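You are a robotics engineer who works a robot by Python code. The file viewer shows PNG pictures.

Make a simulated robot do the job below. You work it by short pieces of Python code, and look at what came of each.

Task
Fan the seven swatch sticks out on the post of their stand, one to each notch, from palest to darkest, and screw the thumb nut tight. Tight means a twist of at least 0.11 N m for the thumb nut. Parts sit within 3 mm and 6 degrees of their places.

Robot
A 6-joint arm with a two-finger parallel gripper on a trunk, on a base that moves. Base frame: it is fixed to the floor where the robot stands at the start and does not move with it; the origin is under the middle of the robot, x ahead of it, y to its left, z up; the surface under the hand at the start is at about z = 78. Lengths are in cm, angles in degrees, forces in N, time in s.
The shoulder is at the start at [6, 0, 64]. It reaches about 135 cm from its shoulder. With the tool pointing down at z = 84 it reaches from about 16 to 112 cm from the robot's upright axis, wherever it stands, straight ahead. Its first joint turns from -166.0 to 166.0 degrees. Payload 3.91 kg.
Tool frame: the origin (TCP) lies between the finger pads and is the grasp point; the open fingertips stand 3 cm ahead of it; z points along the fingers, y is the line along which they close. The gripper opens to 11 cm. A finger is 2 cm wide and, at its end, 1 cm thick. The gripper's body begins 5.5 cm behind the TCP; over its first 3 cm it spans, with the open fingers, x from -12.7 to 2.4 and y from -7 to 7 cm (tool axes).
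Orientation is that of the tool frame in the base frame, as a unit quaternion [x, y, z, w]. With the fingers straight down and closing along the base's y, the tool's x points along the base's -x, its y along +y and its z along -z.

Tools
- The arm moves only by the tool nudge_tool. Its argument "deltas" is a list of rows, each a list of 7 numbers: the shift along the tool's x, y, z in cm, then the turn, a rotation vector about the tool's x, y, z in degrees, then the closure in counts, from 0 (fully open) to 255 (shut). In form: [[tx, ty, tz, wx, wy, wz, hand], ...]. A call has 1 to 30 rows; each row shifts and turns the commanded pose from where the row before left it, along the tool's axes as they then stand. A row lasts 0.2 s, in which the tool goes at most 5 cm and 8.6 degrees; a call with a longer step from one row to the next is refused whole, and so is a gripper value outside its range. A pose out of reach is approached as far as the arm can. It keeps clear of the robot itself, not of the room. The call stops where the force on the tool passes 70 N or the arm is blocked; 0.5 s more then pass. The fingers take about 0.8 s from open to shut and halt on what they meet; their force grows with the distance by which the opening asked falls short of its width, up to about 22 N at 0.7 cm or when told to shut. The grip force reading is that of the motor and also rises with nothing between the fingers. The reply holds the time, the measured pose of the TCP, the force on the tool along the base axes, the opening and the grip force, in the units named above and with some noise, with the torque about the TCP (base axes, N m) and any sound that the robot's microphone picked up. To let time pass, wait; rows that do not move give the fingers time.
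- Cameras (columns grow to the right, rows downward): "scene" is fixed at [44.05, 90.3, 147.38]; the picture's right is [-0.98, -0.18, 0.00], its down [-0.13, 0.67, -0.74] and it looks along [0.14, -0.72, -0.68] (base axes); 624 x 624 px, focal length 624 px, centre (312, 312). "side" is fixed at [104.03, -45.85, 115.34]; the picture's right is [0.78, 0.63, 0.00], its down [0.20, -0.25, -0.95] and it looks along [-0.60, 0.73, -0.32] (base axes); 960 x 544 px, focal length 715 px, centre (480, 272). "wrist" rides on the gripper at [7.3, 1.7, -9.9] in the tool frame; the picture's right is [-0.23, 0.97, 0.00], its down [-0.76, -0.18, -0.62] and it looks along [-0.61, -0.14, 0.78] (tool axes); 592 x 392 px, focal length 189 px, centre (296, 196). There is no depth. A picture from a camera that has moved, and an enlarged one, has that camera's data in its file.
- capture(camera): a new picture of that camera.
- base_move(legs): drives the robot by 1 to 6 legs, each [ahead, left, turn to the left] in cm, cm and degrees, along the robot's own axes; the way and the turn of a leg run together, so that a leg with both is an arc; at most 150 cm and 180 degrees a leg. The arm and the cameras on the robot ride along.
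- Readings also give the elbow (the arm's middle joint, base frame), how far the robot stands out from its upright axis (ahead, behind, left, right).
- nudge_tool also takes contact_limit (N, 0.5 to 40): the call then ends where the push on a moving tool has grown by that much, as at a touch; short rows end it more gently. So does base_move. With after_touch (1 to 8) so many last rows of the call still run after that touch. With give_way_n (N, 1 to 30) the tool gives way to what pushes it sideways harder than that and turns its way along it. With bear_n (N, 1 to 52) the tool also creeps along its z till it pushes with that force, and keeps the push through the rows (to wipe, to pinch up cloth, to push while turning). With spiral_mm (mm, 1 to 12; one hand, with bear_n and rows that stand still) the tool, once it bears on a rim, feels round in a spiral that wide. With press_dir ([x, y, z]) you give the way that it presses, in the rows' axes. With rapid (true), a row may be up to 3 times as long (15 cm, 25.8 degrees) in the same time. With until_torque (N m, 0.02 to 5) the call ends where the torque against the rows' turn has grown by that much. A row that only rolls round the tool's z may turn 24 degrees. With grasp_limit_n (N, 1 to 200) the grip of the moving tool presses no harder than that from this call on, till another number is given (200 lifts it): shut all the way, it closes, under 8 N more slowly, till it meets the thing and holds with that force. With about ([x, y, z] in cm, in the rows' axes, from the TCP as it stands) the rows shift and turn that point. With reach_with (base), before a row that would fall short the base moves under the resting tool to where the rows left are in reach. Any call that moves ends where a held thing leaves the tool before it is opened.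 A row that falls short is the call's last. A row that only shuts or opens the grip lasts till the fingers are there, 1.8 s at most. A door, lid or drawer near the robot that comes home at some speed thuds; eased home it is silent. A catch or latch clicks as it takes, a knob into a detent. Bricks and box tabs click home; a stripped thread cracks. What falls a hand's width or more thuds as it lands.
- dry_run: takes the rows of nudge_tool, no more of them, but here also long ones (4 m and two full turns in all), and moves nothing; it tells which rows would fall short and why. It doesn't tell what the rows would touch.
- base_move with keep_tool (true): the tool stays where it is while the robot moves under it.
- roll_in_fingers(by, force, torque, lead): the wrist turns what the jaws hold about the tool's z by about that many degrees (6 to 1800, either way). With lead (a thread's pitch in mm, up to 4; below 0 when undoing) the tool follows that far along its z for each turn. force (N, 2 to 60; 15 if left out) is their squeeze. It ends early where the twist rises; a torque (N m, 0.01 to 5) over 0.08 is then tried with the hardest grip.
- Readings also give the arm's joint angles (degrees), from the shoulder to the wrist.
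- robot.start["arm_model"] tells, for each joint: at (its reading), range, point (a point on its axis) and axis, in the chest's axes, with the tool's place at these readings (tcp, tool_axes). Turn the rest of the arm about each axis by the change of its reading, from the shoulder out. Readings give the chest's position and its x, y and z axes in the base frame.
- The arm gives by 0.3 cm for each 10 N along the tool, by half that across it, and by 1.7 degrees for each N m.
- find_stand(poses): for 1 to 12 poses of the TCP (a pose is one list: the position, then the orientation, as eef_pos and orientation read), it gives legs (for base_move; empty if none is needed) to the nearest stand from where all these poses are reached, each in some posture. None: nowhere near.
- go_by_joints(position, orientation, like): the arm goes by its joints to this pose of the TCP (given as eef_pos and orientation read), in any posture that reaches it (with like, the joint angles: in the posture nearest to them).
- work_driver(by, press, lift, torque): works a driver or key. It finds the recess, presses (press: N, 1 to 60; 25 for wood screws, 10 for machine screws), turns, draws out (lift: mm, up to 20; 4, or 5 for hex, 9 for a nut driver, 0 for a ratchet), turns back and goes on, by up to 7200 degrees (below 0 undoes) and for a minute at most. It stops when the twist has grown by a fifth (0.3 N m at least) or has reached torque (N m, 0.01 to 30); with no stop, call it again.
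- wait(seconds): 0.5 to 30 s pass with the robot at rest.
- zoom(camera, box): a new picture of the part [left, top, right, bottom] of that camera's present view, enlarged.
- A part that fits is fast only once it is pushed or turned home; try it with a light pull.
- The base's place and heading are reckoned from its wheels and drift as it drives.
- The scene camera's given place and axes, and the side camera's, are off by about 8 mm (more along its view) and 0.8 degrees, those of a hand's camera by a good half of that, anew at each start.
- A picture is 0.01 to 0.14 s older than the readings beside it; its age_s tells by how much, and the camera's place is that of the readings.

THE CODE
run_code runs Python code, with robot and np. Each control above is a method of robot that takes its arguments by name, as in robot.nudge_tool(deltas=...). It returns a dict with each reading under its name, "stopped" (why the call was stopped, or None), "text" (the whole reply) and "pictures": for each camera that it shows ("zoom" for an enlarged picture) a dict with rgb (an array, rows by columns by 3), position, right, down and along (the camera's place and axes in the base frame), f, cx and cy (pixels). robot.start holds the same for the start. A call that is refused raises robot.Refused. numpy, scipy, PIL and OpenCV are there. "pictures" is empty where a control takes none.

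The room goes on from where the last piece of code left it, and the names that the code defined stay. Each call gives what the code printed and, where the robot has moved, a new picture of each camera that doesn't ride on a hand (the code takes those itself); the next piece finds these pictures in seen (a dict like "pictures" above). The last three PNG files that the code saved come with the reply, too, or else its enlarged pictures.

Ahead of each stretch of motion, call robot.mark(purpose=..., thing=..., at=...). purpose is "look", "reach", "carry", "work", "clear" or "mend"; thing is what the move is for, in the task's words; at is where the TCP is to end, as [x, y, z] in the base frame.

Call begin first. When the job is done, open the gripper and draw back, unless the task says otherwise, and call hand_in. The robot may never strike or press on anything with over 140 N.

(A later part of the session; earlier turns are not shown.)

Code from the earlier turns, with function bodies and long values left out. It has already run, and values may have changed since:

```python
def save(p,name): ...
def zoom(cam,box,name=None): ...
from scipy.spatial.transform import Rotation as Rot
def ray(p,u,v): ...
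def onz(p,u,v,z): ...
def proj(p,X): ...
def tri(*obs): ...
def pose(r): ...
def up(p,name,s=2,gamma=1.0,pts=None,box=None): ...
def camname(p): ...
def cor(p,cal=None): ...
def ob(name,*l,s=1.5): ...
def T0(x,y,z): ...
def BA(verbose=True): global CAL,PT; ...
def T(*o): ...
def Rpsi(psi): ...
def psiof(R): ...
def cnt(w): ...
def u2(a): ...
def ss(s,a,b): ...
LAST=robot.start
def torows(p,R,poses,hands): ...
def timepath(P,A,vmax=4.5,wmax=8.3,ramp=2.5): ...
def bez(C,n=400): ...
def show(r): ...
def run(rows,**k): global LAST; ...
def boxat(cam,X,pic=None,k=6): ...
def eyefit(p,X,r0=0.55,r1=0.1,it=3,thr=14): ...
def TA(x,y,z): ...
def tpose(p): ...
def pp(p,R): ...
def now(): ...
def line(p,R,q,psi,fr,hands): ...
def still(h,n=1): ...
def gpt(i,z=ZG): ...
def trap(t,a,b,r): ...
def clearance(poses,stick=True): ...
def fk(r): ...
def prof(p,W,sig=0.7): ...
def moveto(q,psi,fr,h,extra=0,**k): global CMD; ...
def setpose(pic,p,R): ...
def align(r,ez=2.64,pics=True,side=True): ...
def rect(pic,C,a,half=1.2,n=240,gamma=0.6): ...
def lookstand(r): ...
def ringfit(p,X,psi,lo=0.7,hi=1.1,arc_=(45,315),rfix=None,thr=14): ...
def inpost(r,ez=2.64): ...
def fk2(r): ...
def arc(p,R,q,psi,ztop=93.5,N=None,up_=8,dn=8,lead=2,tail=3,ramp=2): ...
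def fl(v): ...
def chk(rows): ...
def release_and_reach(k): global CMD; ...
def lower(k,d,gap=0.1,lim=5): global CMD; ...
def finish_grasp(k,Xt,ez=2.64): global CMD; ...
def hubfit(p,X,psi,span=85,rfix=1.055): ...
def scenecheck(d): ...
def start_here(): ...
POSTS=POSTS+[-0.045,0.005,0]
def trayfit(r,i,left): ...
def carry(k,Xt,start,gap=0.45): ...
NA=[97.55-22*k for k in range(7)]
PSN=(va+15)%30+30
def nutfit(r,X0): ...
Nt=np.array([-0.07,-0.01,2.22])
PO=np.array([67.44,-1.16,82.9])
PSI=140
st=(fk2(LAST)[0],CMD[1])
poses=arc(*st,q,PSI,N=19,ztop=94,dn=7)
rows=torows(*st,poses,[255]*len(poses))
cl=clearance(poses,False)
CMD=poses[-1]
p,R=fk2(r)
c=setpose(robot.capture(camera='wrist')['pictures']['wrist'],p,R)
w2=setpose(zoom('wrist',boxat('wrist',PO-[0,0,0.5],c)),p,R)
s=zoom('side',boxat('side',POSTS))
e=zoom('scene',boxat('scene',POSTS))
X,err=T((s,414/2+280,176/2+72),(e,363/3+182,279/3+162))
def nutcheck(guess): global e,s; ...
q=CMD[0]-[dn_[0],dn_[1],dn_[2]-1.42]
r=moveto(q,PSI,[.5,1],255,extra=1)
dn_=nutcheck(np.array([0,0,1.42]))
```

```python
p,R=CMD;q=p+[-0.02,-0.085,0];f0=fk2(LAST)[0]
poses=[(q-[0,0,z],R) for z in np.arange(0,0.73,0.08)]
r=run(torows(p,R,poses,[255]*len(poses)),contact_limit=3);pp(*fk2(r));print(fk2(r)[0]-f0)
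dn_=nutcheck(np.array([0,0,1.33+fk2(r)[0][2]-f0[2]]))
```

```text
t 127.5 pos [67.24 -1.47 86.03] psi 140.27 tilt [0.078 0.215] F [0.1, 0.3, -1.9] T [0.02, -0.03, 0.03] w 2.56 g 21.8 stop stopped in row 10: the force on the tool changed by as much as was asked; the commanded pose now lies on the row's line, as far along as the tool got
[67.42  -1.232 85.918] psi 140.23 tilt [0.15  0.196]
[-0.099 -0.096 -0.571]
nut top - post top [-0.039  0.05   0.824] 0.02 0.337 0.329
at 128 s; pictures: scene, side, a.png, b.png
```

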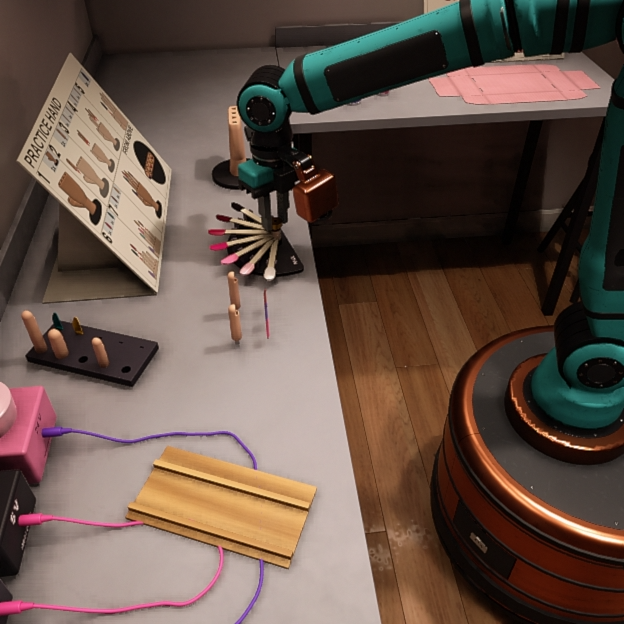

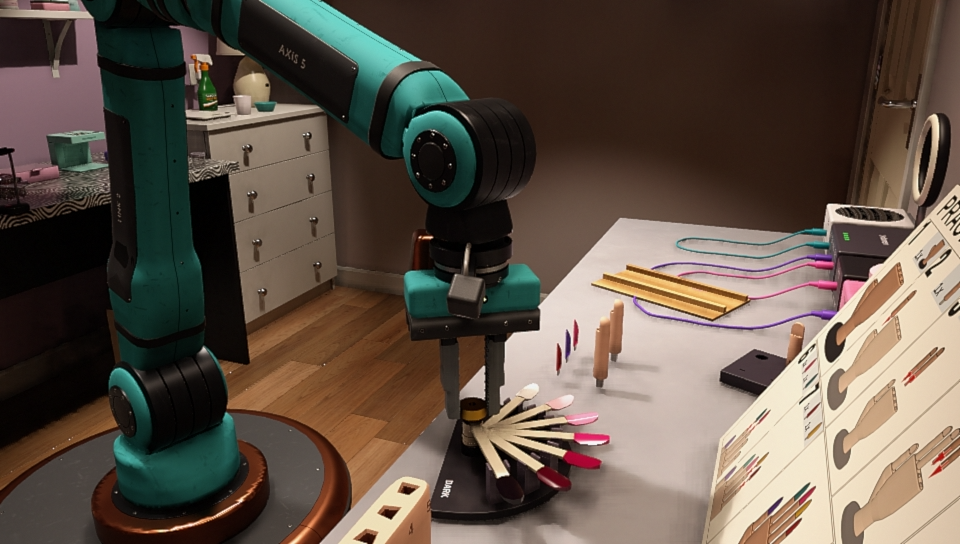

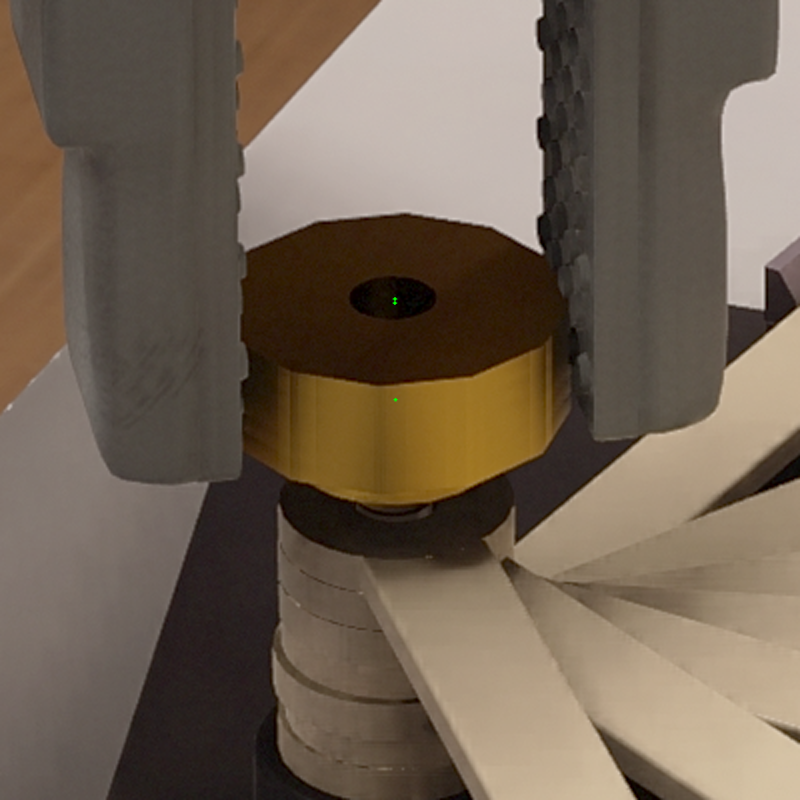

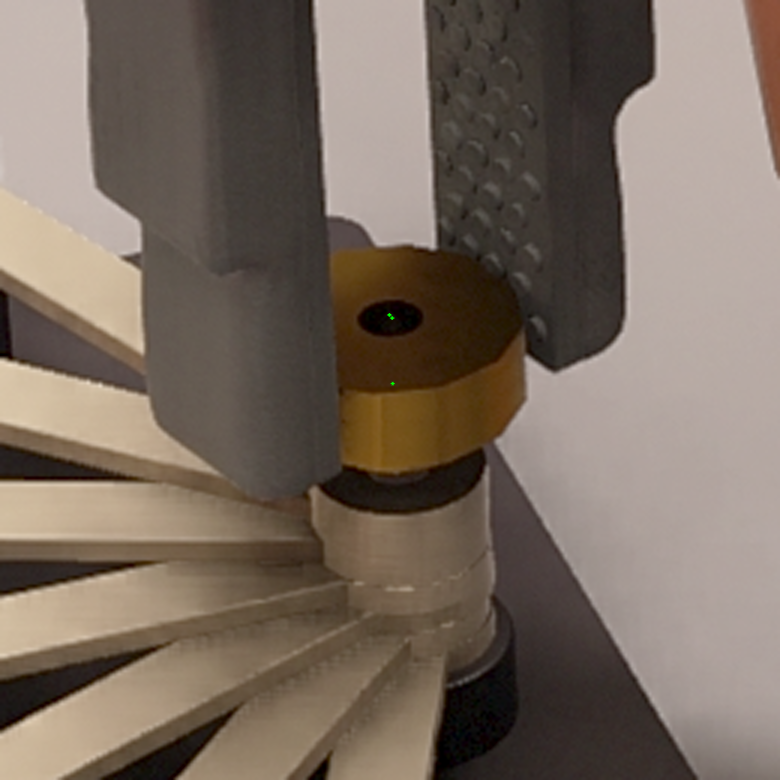

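```python
robot.mark(purpose='work',thing='thumb nut',at=fl([67.45,-1.2,85.5]))
r=robot.roll_in_fingers(by=1260,force=12,lead=1.0);LAST=r;print(r['text']);pp(*fk2(r))
dn_=nutcheck(np.array([0,0,0.48]))
p,R=fk2(r);c=setpose(robot.capture(camera='wrist')['pictures']['wrist'],p,R);w2=setpose(zoom('wrist',boxat('wrist',PO,c)),p,R);up(w2,'c.png',1.5,0.6)
```

```text
t: 176.3
eef_pos: [67.12, -1.2, 85.73]
orientation: [0.339, 0.941, 0.008, 0.002]
force: [0.1, 0.3, -0.8]
mean force: [0.4, 0.22, 0.1]
torque: [-0.01, 0.0, -0.02]
gripper_width: 3.96
grip_force: 0.0
joint angles: [1.5, 3.5, 0.0, 108.7, 0.9, 67.1, 37.8]
elbow: [14.27, -0.11, 123.02]
robot x, y, heading: [-0.32, 0.05, 0.2]
stands out: [79.9, 30.5, 30.5, 30.5]
chest position: [6.2, 0.02, 63.89]
chest axes: [[1.0, 0.0, -0.0033], [0.0, 1.0, 0.0], [0.0033, 0.0, 1.0]]
fingers rolled: 1260.0
strokes: 8
[67.315 -1.096 85.682] psi -39.65 tilt [0.675 0.826]
nut top - post top [-0.032  0.124  0.496] 0.02 0.405 0.323
at 176 s; pictures: scene, side, a.png, b.png, c.png
```

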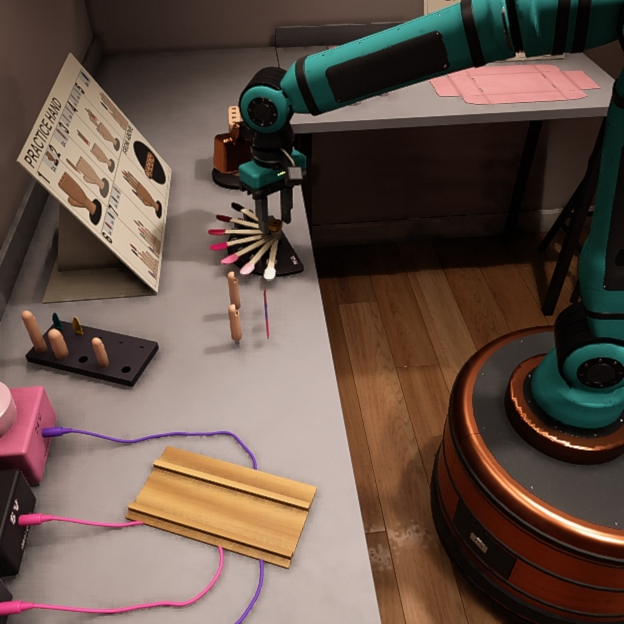

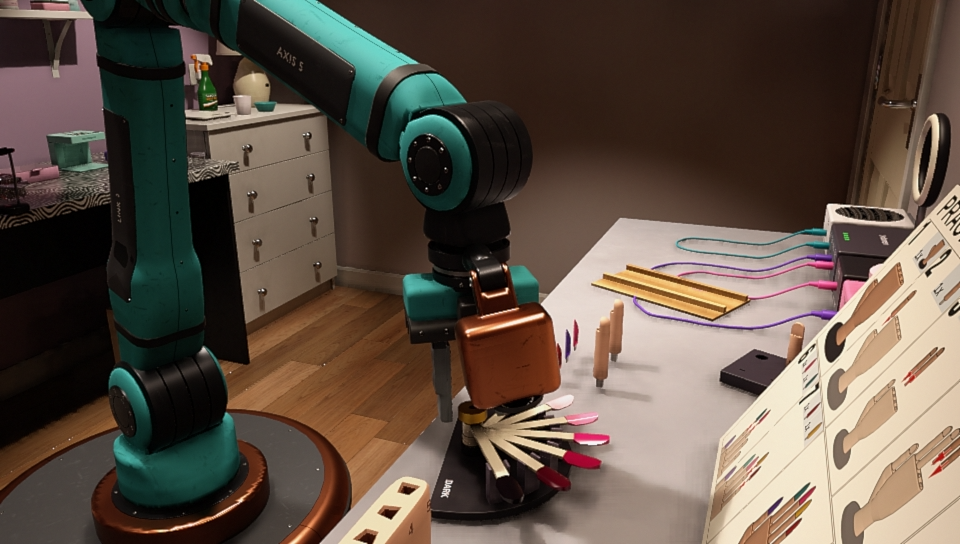

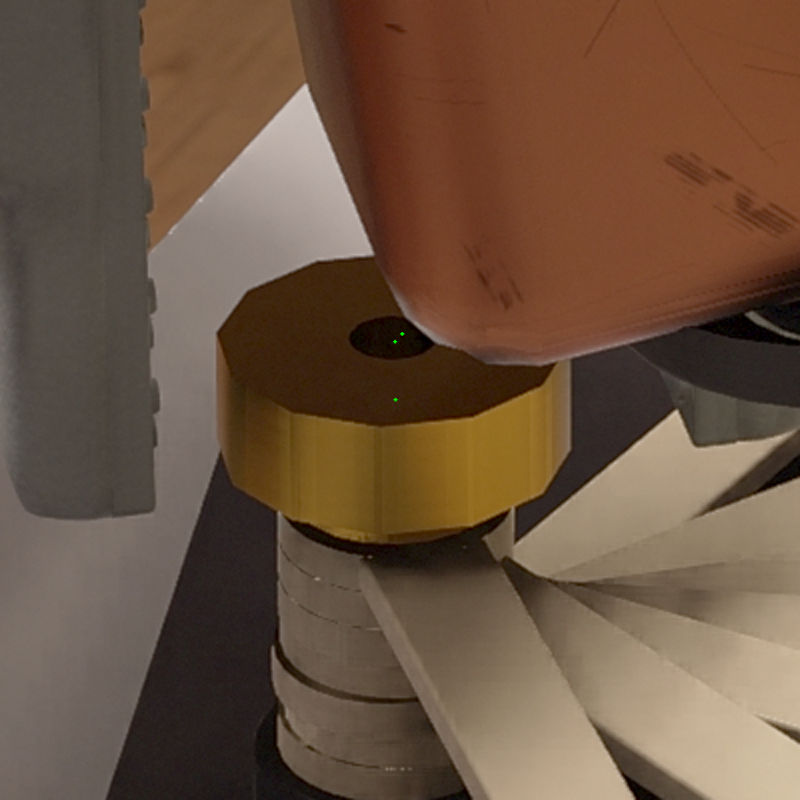

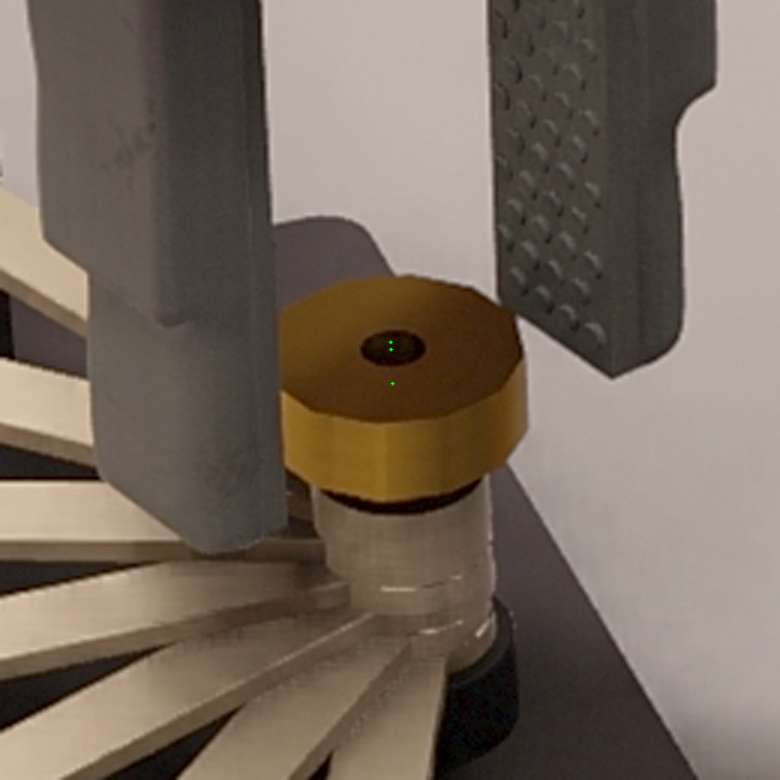

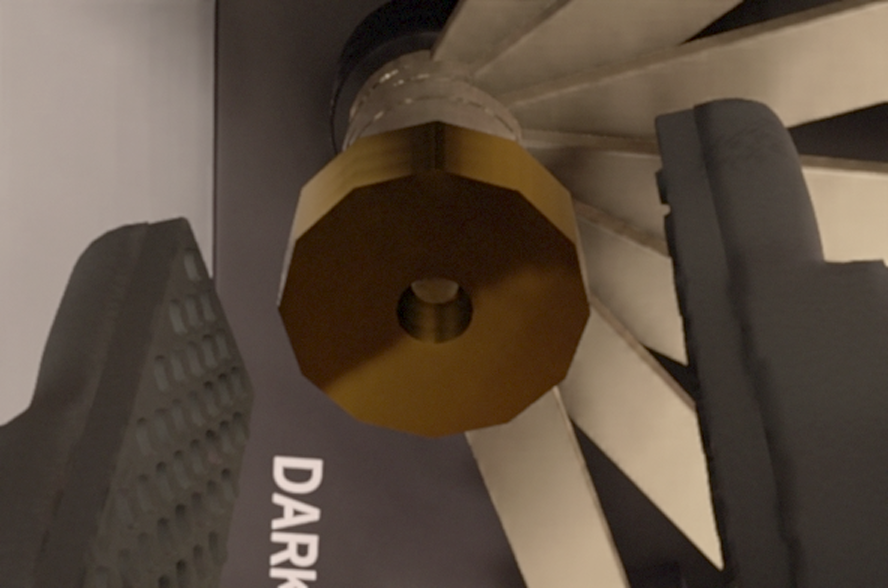

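```python
p,R=fk2(LAST);X=onz(cor(w2),435/1.5,310/1.5,83.38);nt=R.T@(X-p);print(X,nt)
assert np.abs(nt[:2]).max()<0.35
Rc=Rot.from_rotvec(Rot.from_matrix(R@Rpsi(psiof(R)).T).as_rotvec()*0.85).as_matrix()@Rpsi(psiof(R));a0=psiof(R)
q=np.array([X[0],X[1],p[2]-0.08])
aa=np.cumsum([7,17,22,22,22,22,22,22,17,7])
poses=[(q,Rpsi(a0+a)) for a in aa];rows=torows(p,Rc,poses,[cnt(3.5)]*len(aa))
for row in rows[1:]: row[:5]=[0,0,0,0,0]
print(np.round(rows[0],2),aa[-1])
r=run(rows);CMD=poses[-1];pp(*CMD);pp(*fk2(r));print(r['joint angles'])
p,R=fk2(r);Nt,w=nutfit(r,X)
dn_=nutcheck(np.array([-.03,.05,0.48]))
```

```text
[67.308 -1.126 83.38 ] [-0.014 -0.07   2.301]
[ -0.01  -0.03   0.08   0.91   0.05  -7.   174.  ] 180
t 178.8 pos [67.23 -1.35 85.63] psi 140.59 tilt [0.224 0.285] F [1.2, 0.7, 0.5] T [0.0, -0.02, 0.0] w 3.47 g 0.0 stop None
[67.308 -1.126 85.602] psi 140.35 tilt [0. 0.]
[67.339 -1.17  85.665] psi 140.55 tilt [0.461 0.373]
[1.4, 3.6, 0.0, 108.6, 0.4, 67.3, -142.1]
nut hole in tool [ 0.089 -0.144  2.287] 0.4164 0.0501
nut top - post top [-0.049  0.062  0.475] 0.01 0.339 0.324
at 179 s; pictures: scene, side, c.png, a.png, b.png
```

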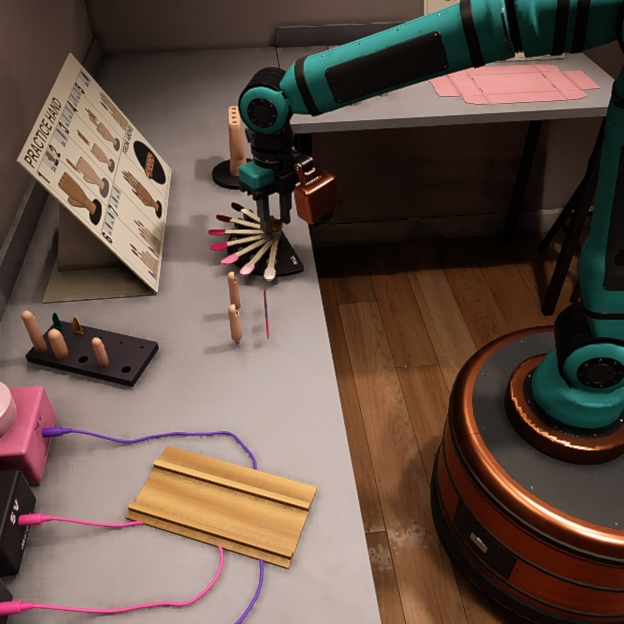

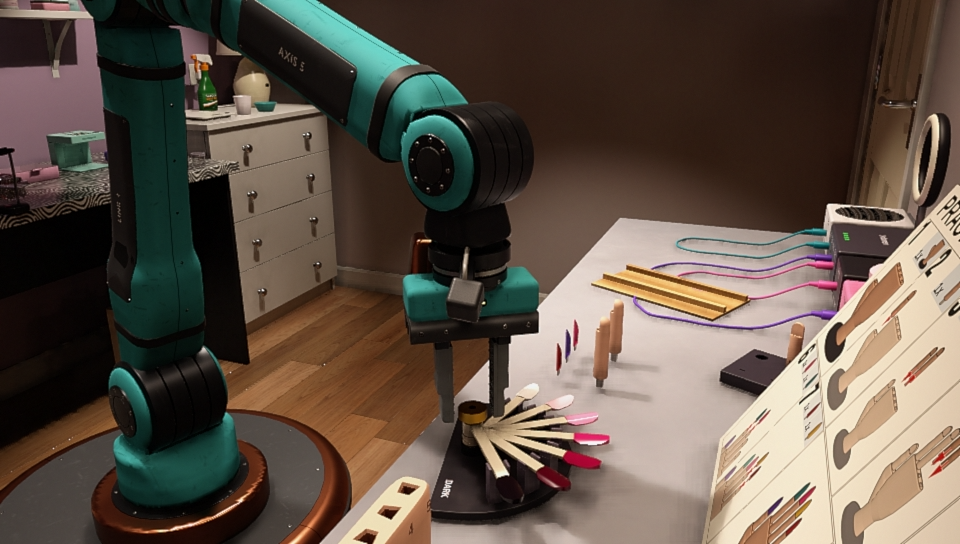

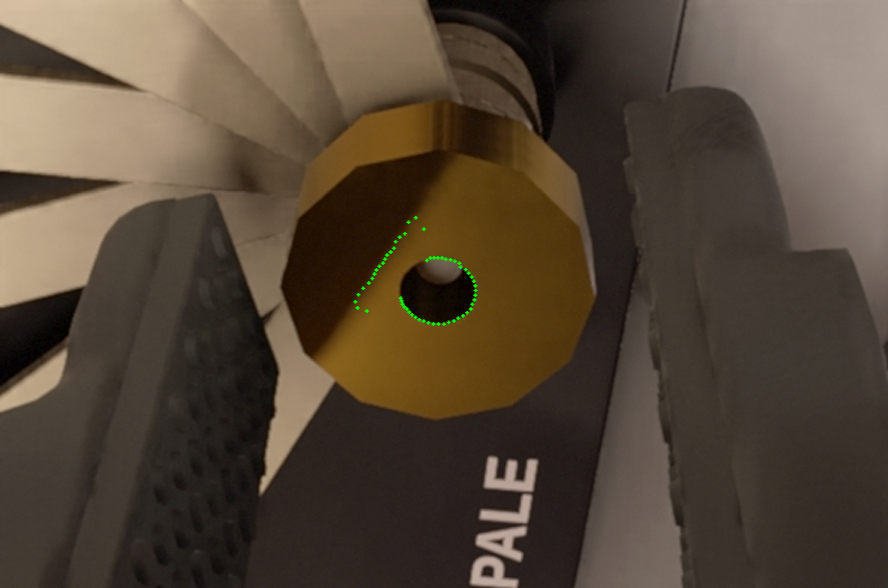

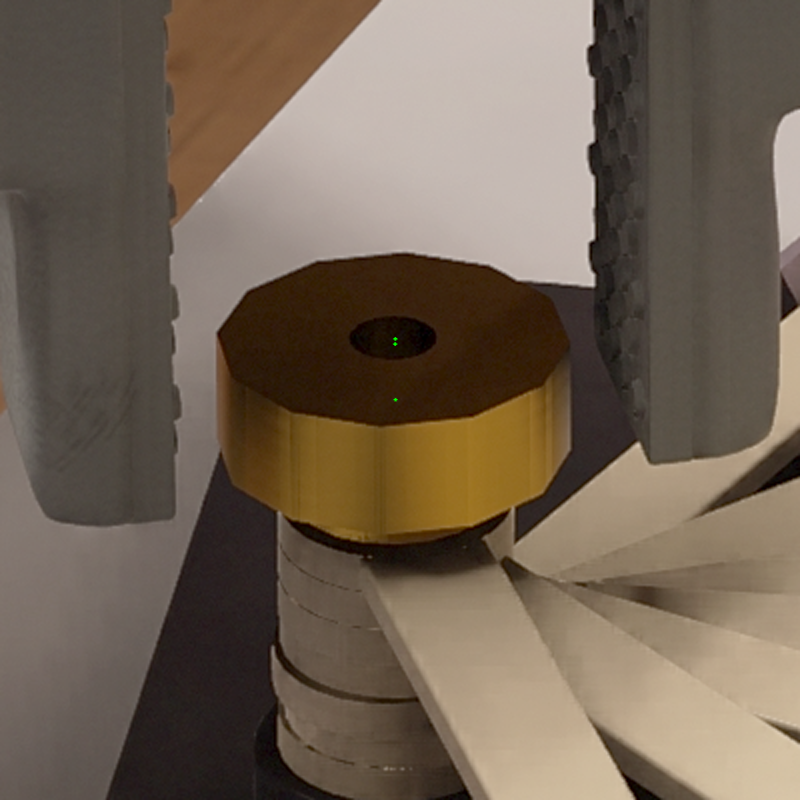

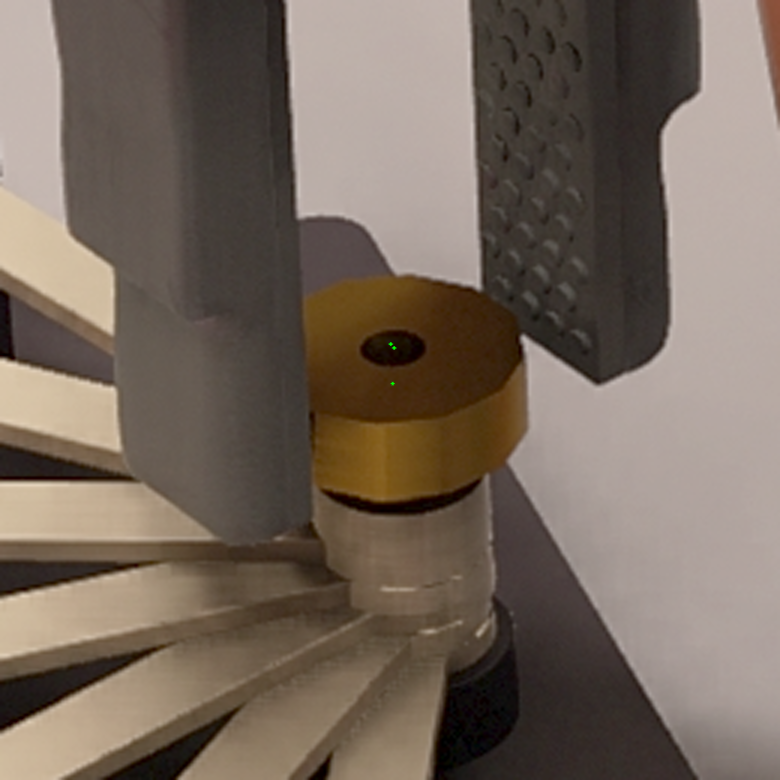

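```python
X=onz(cor(w),438/1.5,291/1.5,83.38);nt=R.T@(X-p);print(nt);assert np.abs(nt[:2]).max()<0.25
run([[float(nt[0]),float(nt[1]),0.05,0,0,0,int(cnt(3.1))]]+still(cnt(3.1))+still(255))
rows=[[0,0,0.08,0,0,4,255],[0,0,0.02,0,0,8,255]]+[[0,0,0.0024,0,0,8.5,255] for _ in range(28)]
r=run(rows,until_torque=0.1);print(r['text']);pp(*fk2(r))
up(zoom('side',boxat('side',PT['post']+[4,1,-1.5],k=3.6)),'a.png',1,0.7)
up(zoom('scene',boxat('scene',PT['post']+[5,0,-1.5])),'b.png',1.5,0.7)
```

```text
[ 0.001 -0.04   2.285]
t 179.8 pos [67.2  -1.26 85.56] psi 140.63 tilt [0.116 0.324] F [0.2, -0.1, 0.8] T [-0.01, -0.03, 0.01] w 2.52 g 22.6 stop None
t 184.6 pos [67.4  -1.46 85.63] psi -25.07 tilt [0.274 0.174] F [0.8, 0.6, 0.4] T [0.0, -0.03, -0.13] w 2.52 g 22.0 stop stopped in row 22: the torque grew by the amount asked; the commanded pose is now the measured one
t: 184.6
eef_pos: [67.4, -1.46, 85.63]
orientation: [0.217, 0.976, 0.002, 0.002]
force: [0.8, 0.6, 0.4]
torque: [0.0, -0.03, -0.13]
gripper_width: 2.52
grip_force: 22.0
joint angles: [1.3, 3.7, 0.0, 108.6, 0.2, 67.2, 23.6]
elbow: [14.34, -0.08, 122.76]
joints allow a turn about the tool's z of: [150.0, -190.0]
robot x, y, heading: [-0.33, 0.05, 0.2]
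stands out: [80.8, 30.5, 30.5, 30.5]
chest position: [6.19, 0.02, 63.89]
chest axes: [[1.0, 0.0, -0.0033], [0.0, 1.0, 0.0], [0.0033, 0.0, 1.0]]
stopped in row 22: the torque grew by the amount asked; the commanded pose is now the measured one
[67.417 -1.116 85.558] psi -24.98 tilt [0.456 0.189]
at 185 s; pictures: scene, side, a.png, b.png
```

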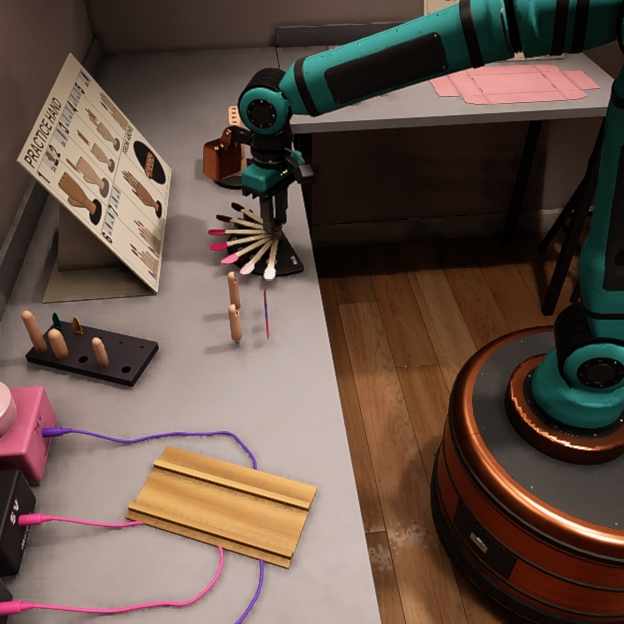

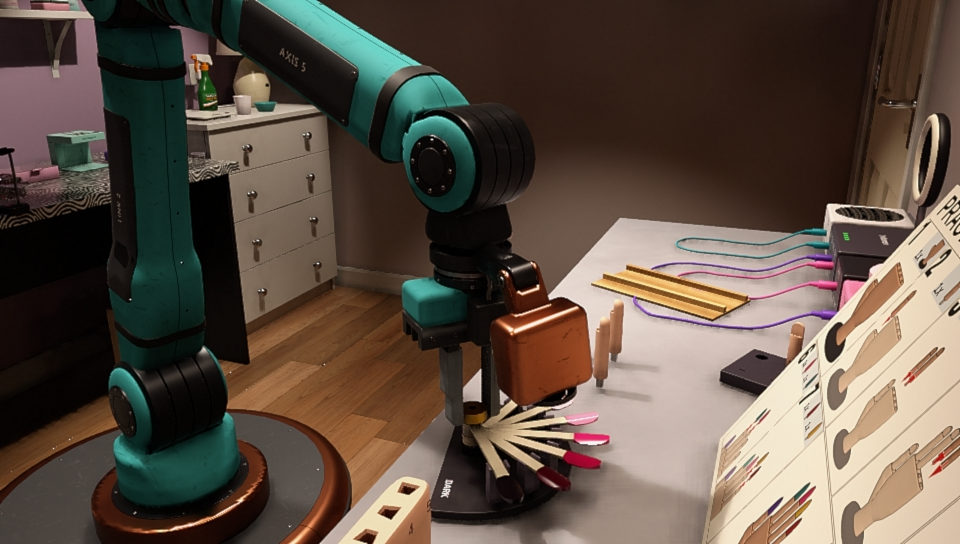

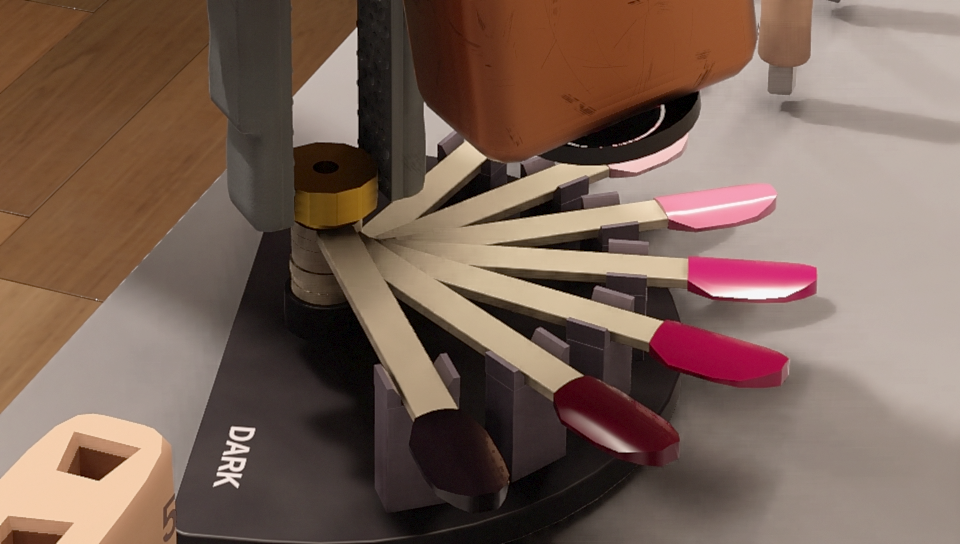

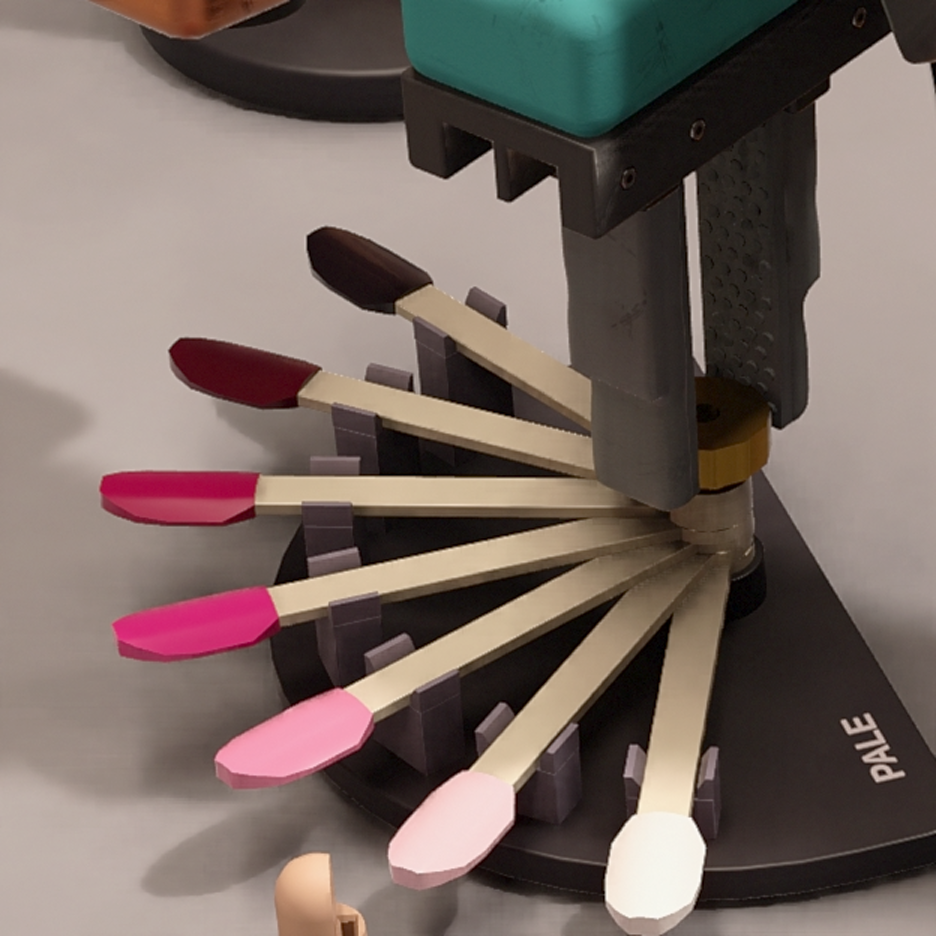

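```python
r=run([[0,0,0.03,0,0,1.5,255] for _ in range(4)]+still(255,1))
pp(*fk2(r))
up(zoom('scene',boxat('scene',PT['post']+[5,0,-1.5])),'b.png',1.5,0.7)
p,R=fk2(r);c=setpose(robot.capture(camera='wrist')['pictures']['wrist'],p,R);w2=setpose(zoom('wrist',boxat('wrist',PO,c)),p,R);up(w2,'c.png',1.5,0.6)
```

```text
t 185.8 pos [67.4  -1.47 85.63] psi -30.38 tilt [0.362 0.021] F [0.9, 2.0, 2.8] T [-0.04, -0.02, 0.18] w 2.52 g 21.9 stop None
[67.415 -1.116 85.565] psi -30.28 tilt [0.461 0.189]
at 186 s; pictures: scene, side, b.png, c.png
```

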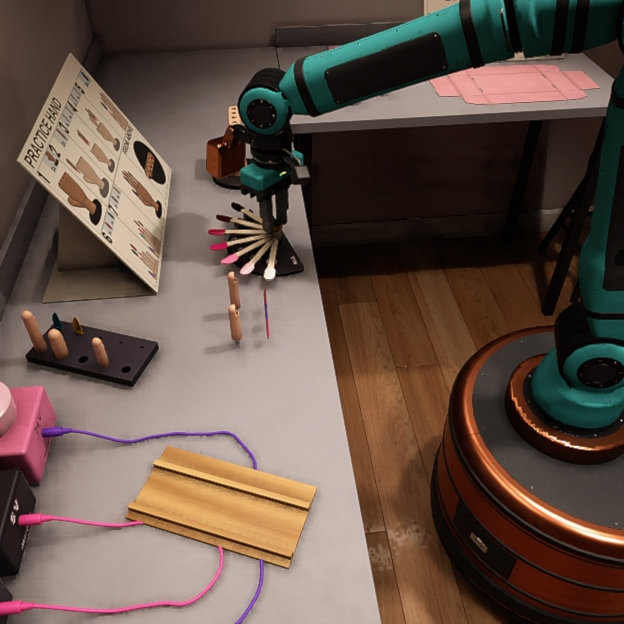

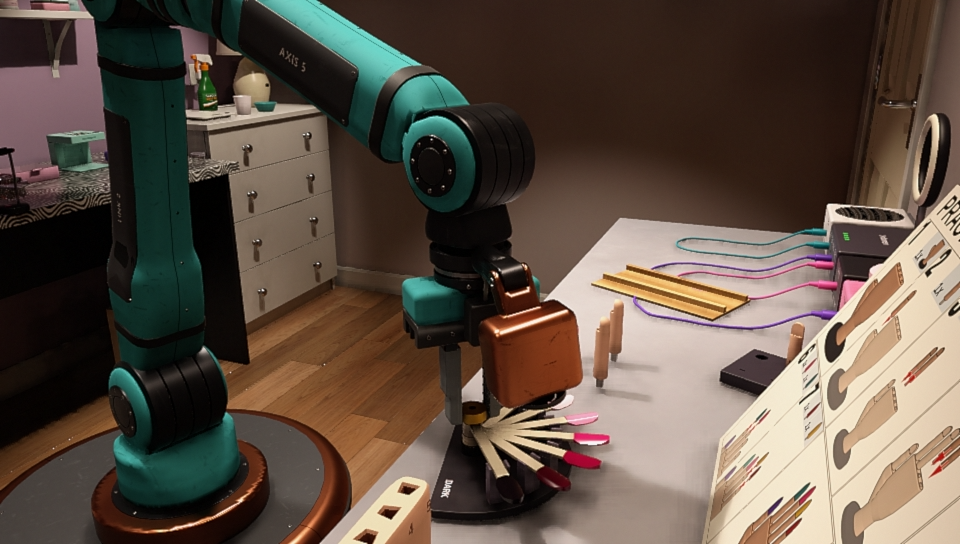

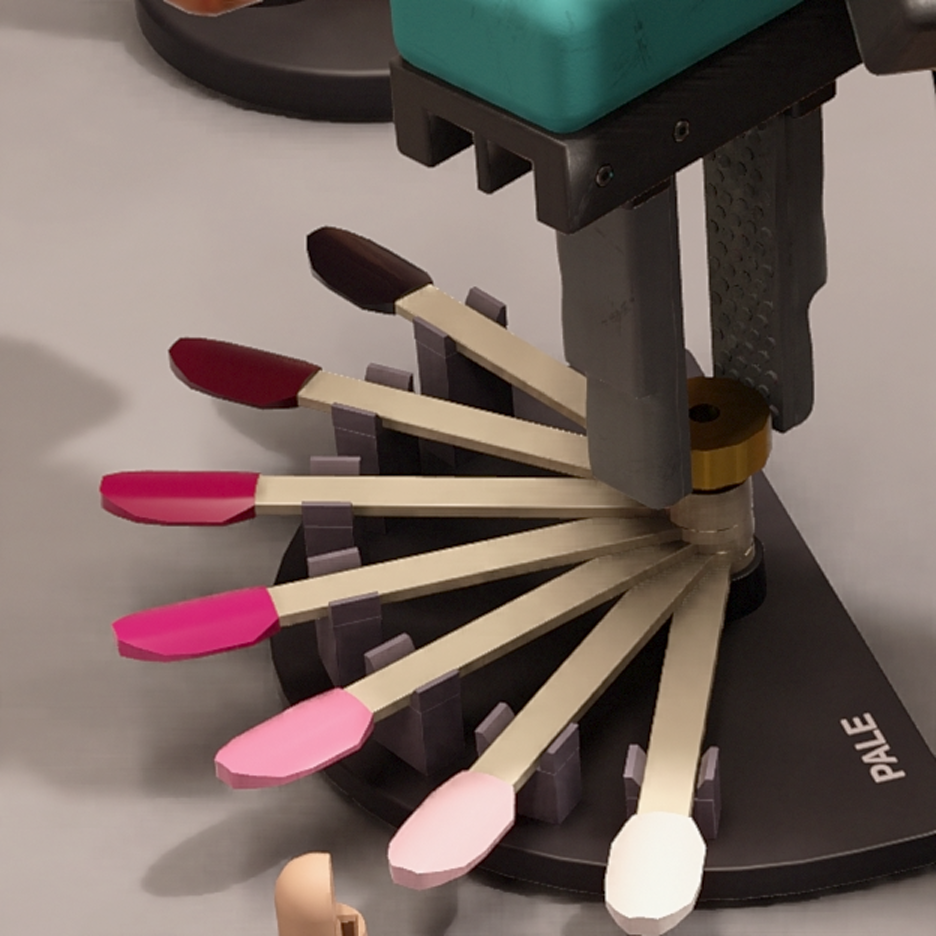

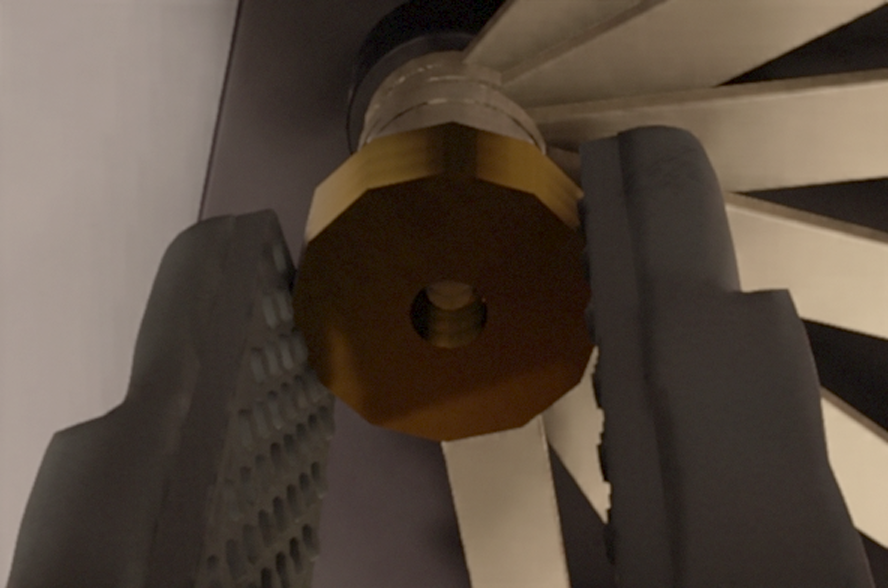

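```python
tz=[]
for _ in range(4):
    LAST=robot.wait(seconds=0.5);tz.append(LAST['torque'][2])
print(tz,np.mean(tz));print(LAST['text'])
```

```text
[0.13, 0.13, 0.11, 0.11] 0.12
t: 187.8
eef_pos: [67.4, -1.47, 85.63]
orientation: [0.263, 0.965, 0.001, 0.002]
force: [1.5, 1.5, 2.1]
mean force: [0.84, 0.87, 3.27]
torque: [0.0, 0.0, 0.11]
gripper_width: 2.52
grip_force: 21.9
joint angles: [1.3, 3.7, 0.0, 108.6, 0.2, 67.3, 29.0]
elbow: [14.34, -0.08, 122.76]
robot x, y, heading: [-0.32, 0.05, 0.2]
stands out: [80.6, 30.5, 30.5, 30.5]
chest position: [6.19, 0.02, 63.89]
chest axes: [[1.0, 0.0, -0.0031], [0.0, 1.0, 0.0], [0.0031, 0.0, 1.0]]
at 188 s; pictures: scene, side
```

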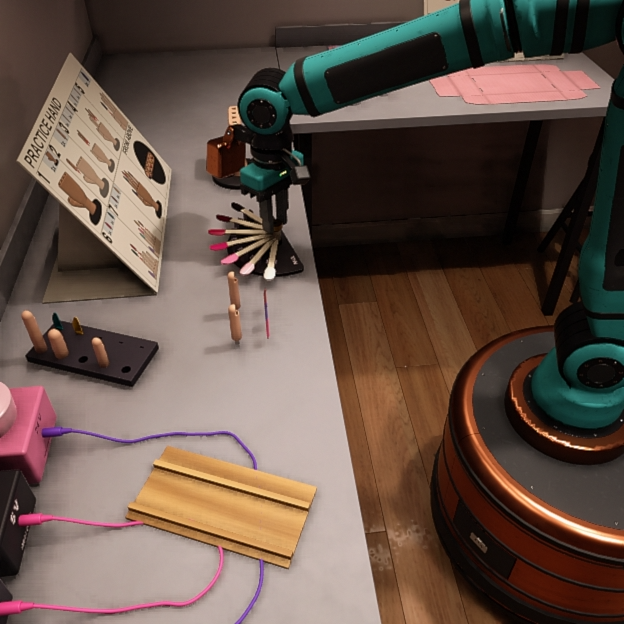

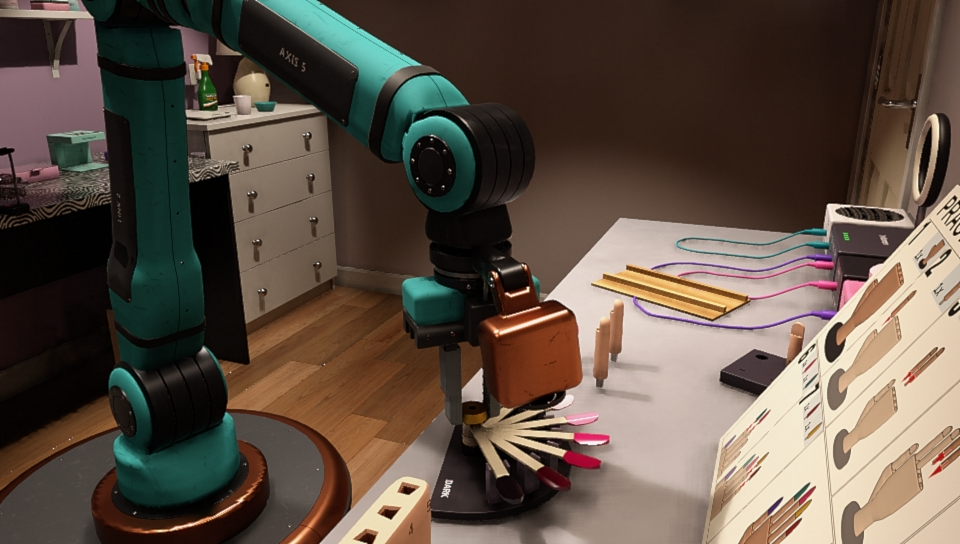

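```python
def more(deg,dz=0.0):
    global LAST
    n=int(np.ceil(deg/2.5));r=run([[0,0,dz/n,0,0,deg/n,255] for _ in range(n)]);tz=[r['torque'][2]]
    if 'sound' in r['text'] or 'crack' in r['text']: print(r['text'])
    for _ in range(3):
        LAST=robot.wait(seconds=0.5);tz.append(LAST['torque'][2])
    print(tz,np.mean(tz));pp(*fk2(LAST))
    up(zoom('scene',boxat('scene',PT['post']+[5,0,-1.5])),'b.png',1.5,0.7)
    p,R=fk2(r);c=setpose(robot.capture(camera='wrist')['pictures']['wrist'],p,R);w2=setpose(zoom('wrist',boxat('wrist',PO,c)),p,R);up(w2,'c.png',1.5,0.6)
more(10,0.05)
```

```text
t 189.0 pos [67.39 -1.47 85.62] psi -40.13 tilt [0.255 0.029] F [0.7, -0.5, 2.9] T [-0.01, -0.02, 0.17] w 2.52 g 22.4 stop None
[0.17, 0.19, 0.23, 0.17] 0.19
[67.413 -1.15  85.571] psi -40.24 tilt [0.465 0.097]
at 191 s; pictures: scene, side, b.png, c.png
```

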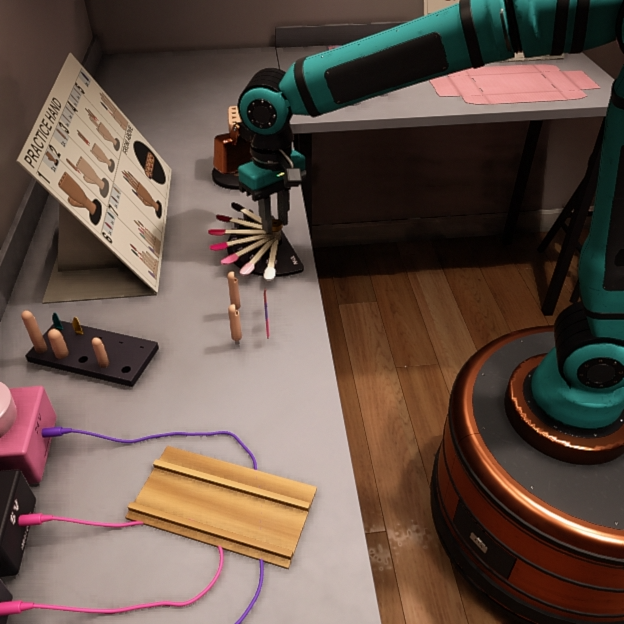

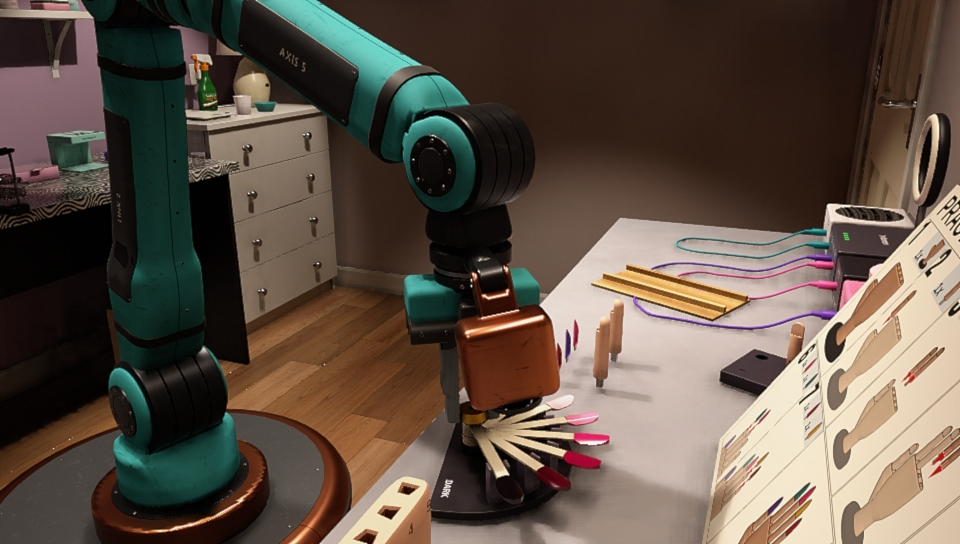

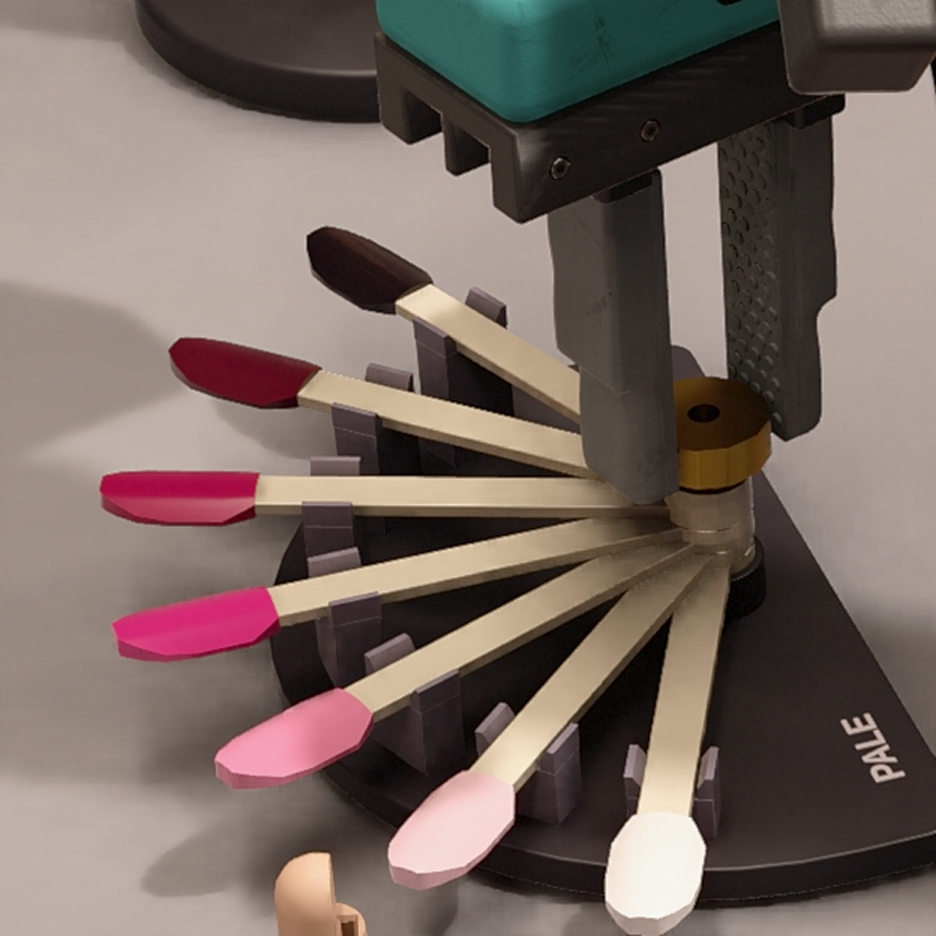

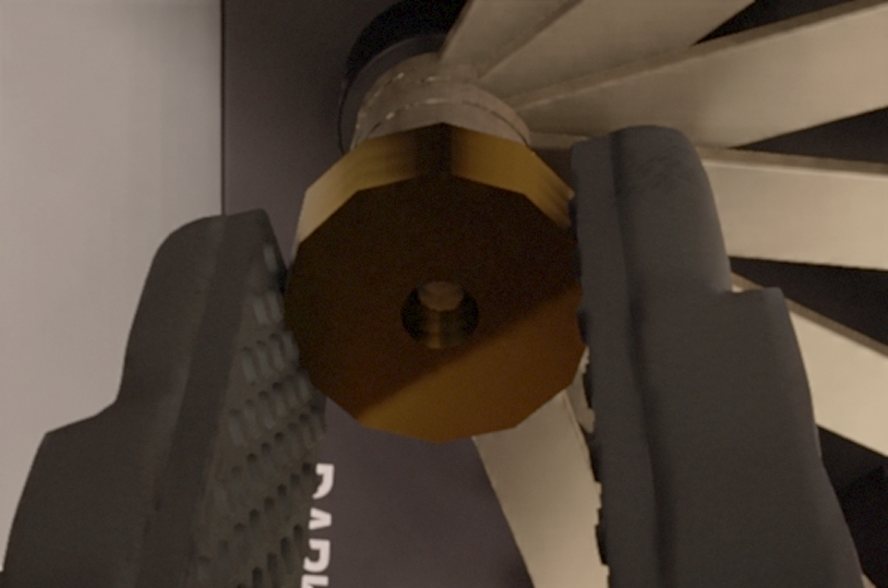

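```python
p,R=fk2(LAST)
robot.mark(purpose='clear',thing='thumb nut',at=fl(p+[0,0,20]))
dz=np.diff(20*ss(np.arange(0,9),0,8));H=cnt(4.0)*(1-ss(np.arange(1,9),2,7))
r=run(still(cnt(4.0))+[[0,0,-float(z),0,0,0,int(h)] for z,h in zip(dz,H)]);print(r['text'])
s=zoom('side',boxat('side',PT['post']+[4.5,1,-1.5],k=4));up(s,'a.png',1,0.7)
e=zoom('scene',boxat('scene',PT['post']+[5,1,-1.5],k=5.5));up(e,'b.png',1.5,0.8)
up(zoom('side',boxat('side',POSTS)),'c.png',2,0.6,box=(280,132,680,532))
for k in range(7):
    X=POSTS+[-.05,.06,-3+.3*(k+1)]+10.7*u2(NA[k])+0.3*u2(NA[k]+90);u,v=proj(cor(e),X).astype(int);col=np.median(e['rgb'][v-5:v+6,u-5:u+6].reshape(-1,3),0);print(k,col,round(col@[.299,.587,.114]))
```

```text
t 193.2 pos [ 67.17  -1.29 105.21] psi -40.86 tilt [0.402 0.095] F [-0.2, 0.2, -0.1] T [0.0, -0.01, 0.03] w 11.02 g 0.0 stop None
t: 193.2
eef_pos: [67.17, -1.29, 105.21]
orientation: [0.349, 0.937, 0.002, 0.003]
force: [-0.2, 0.2, -0.1]
torque: [0.0, -0.01, 0.03]
gripper_width: 11.02
grip_force: 0.0
joint angles: [1.3, 1.2, 0.0, 90.5, 0.0, 87.7, 39.5]
elbow: [11.94, -0.17, 123.34]
joints allow a turn about the tool's z of: [130.0, -210.0]
robot x, y, heading: [-0.32, 0.05, 0.2]
stands out: [79.8, 30.5, 30.5, 30.5]
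chest position: [6.19, 0.02, 63.89]
chest axes: [[1.0, 0.0, -0.0032], [0.0, 1.0, 0.0001], [0.0032, -0.0001, 1.0]]
0 [239. 220. 201.] 224
1 [243. 220. 216.] 226
2 [216.  97. 118.] 135
3 [198.  24.  83.] 83
4 [147.  17.  46.] 59
5 [94.  5. 21.] 33
6 [16.  7.  7.] 10
at 193 s; pictures: scene, side, a.png, b.png, c.png
```

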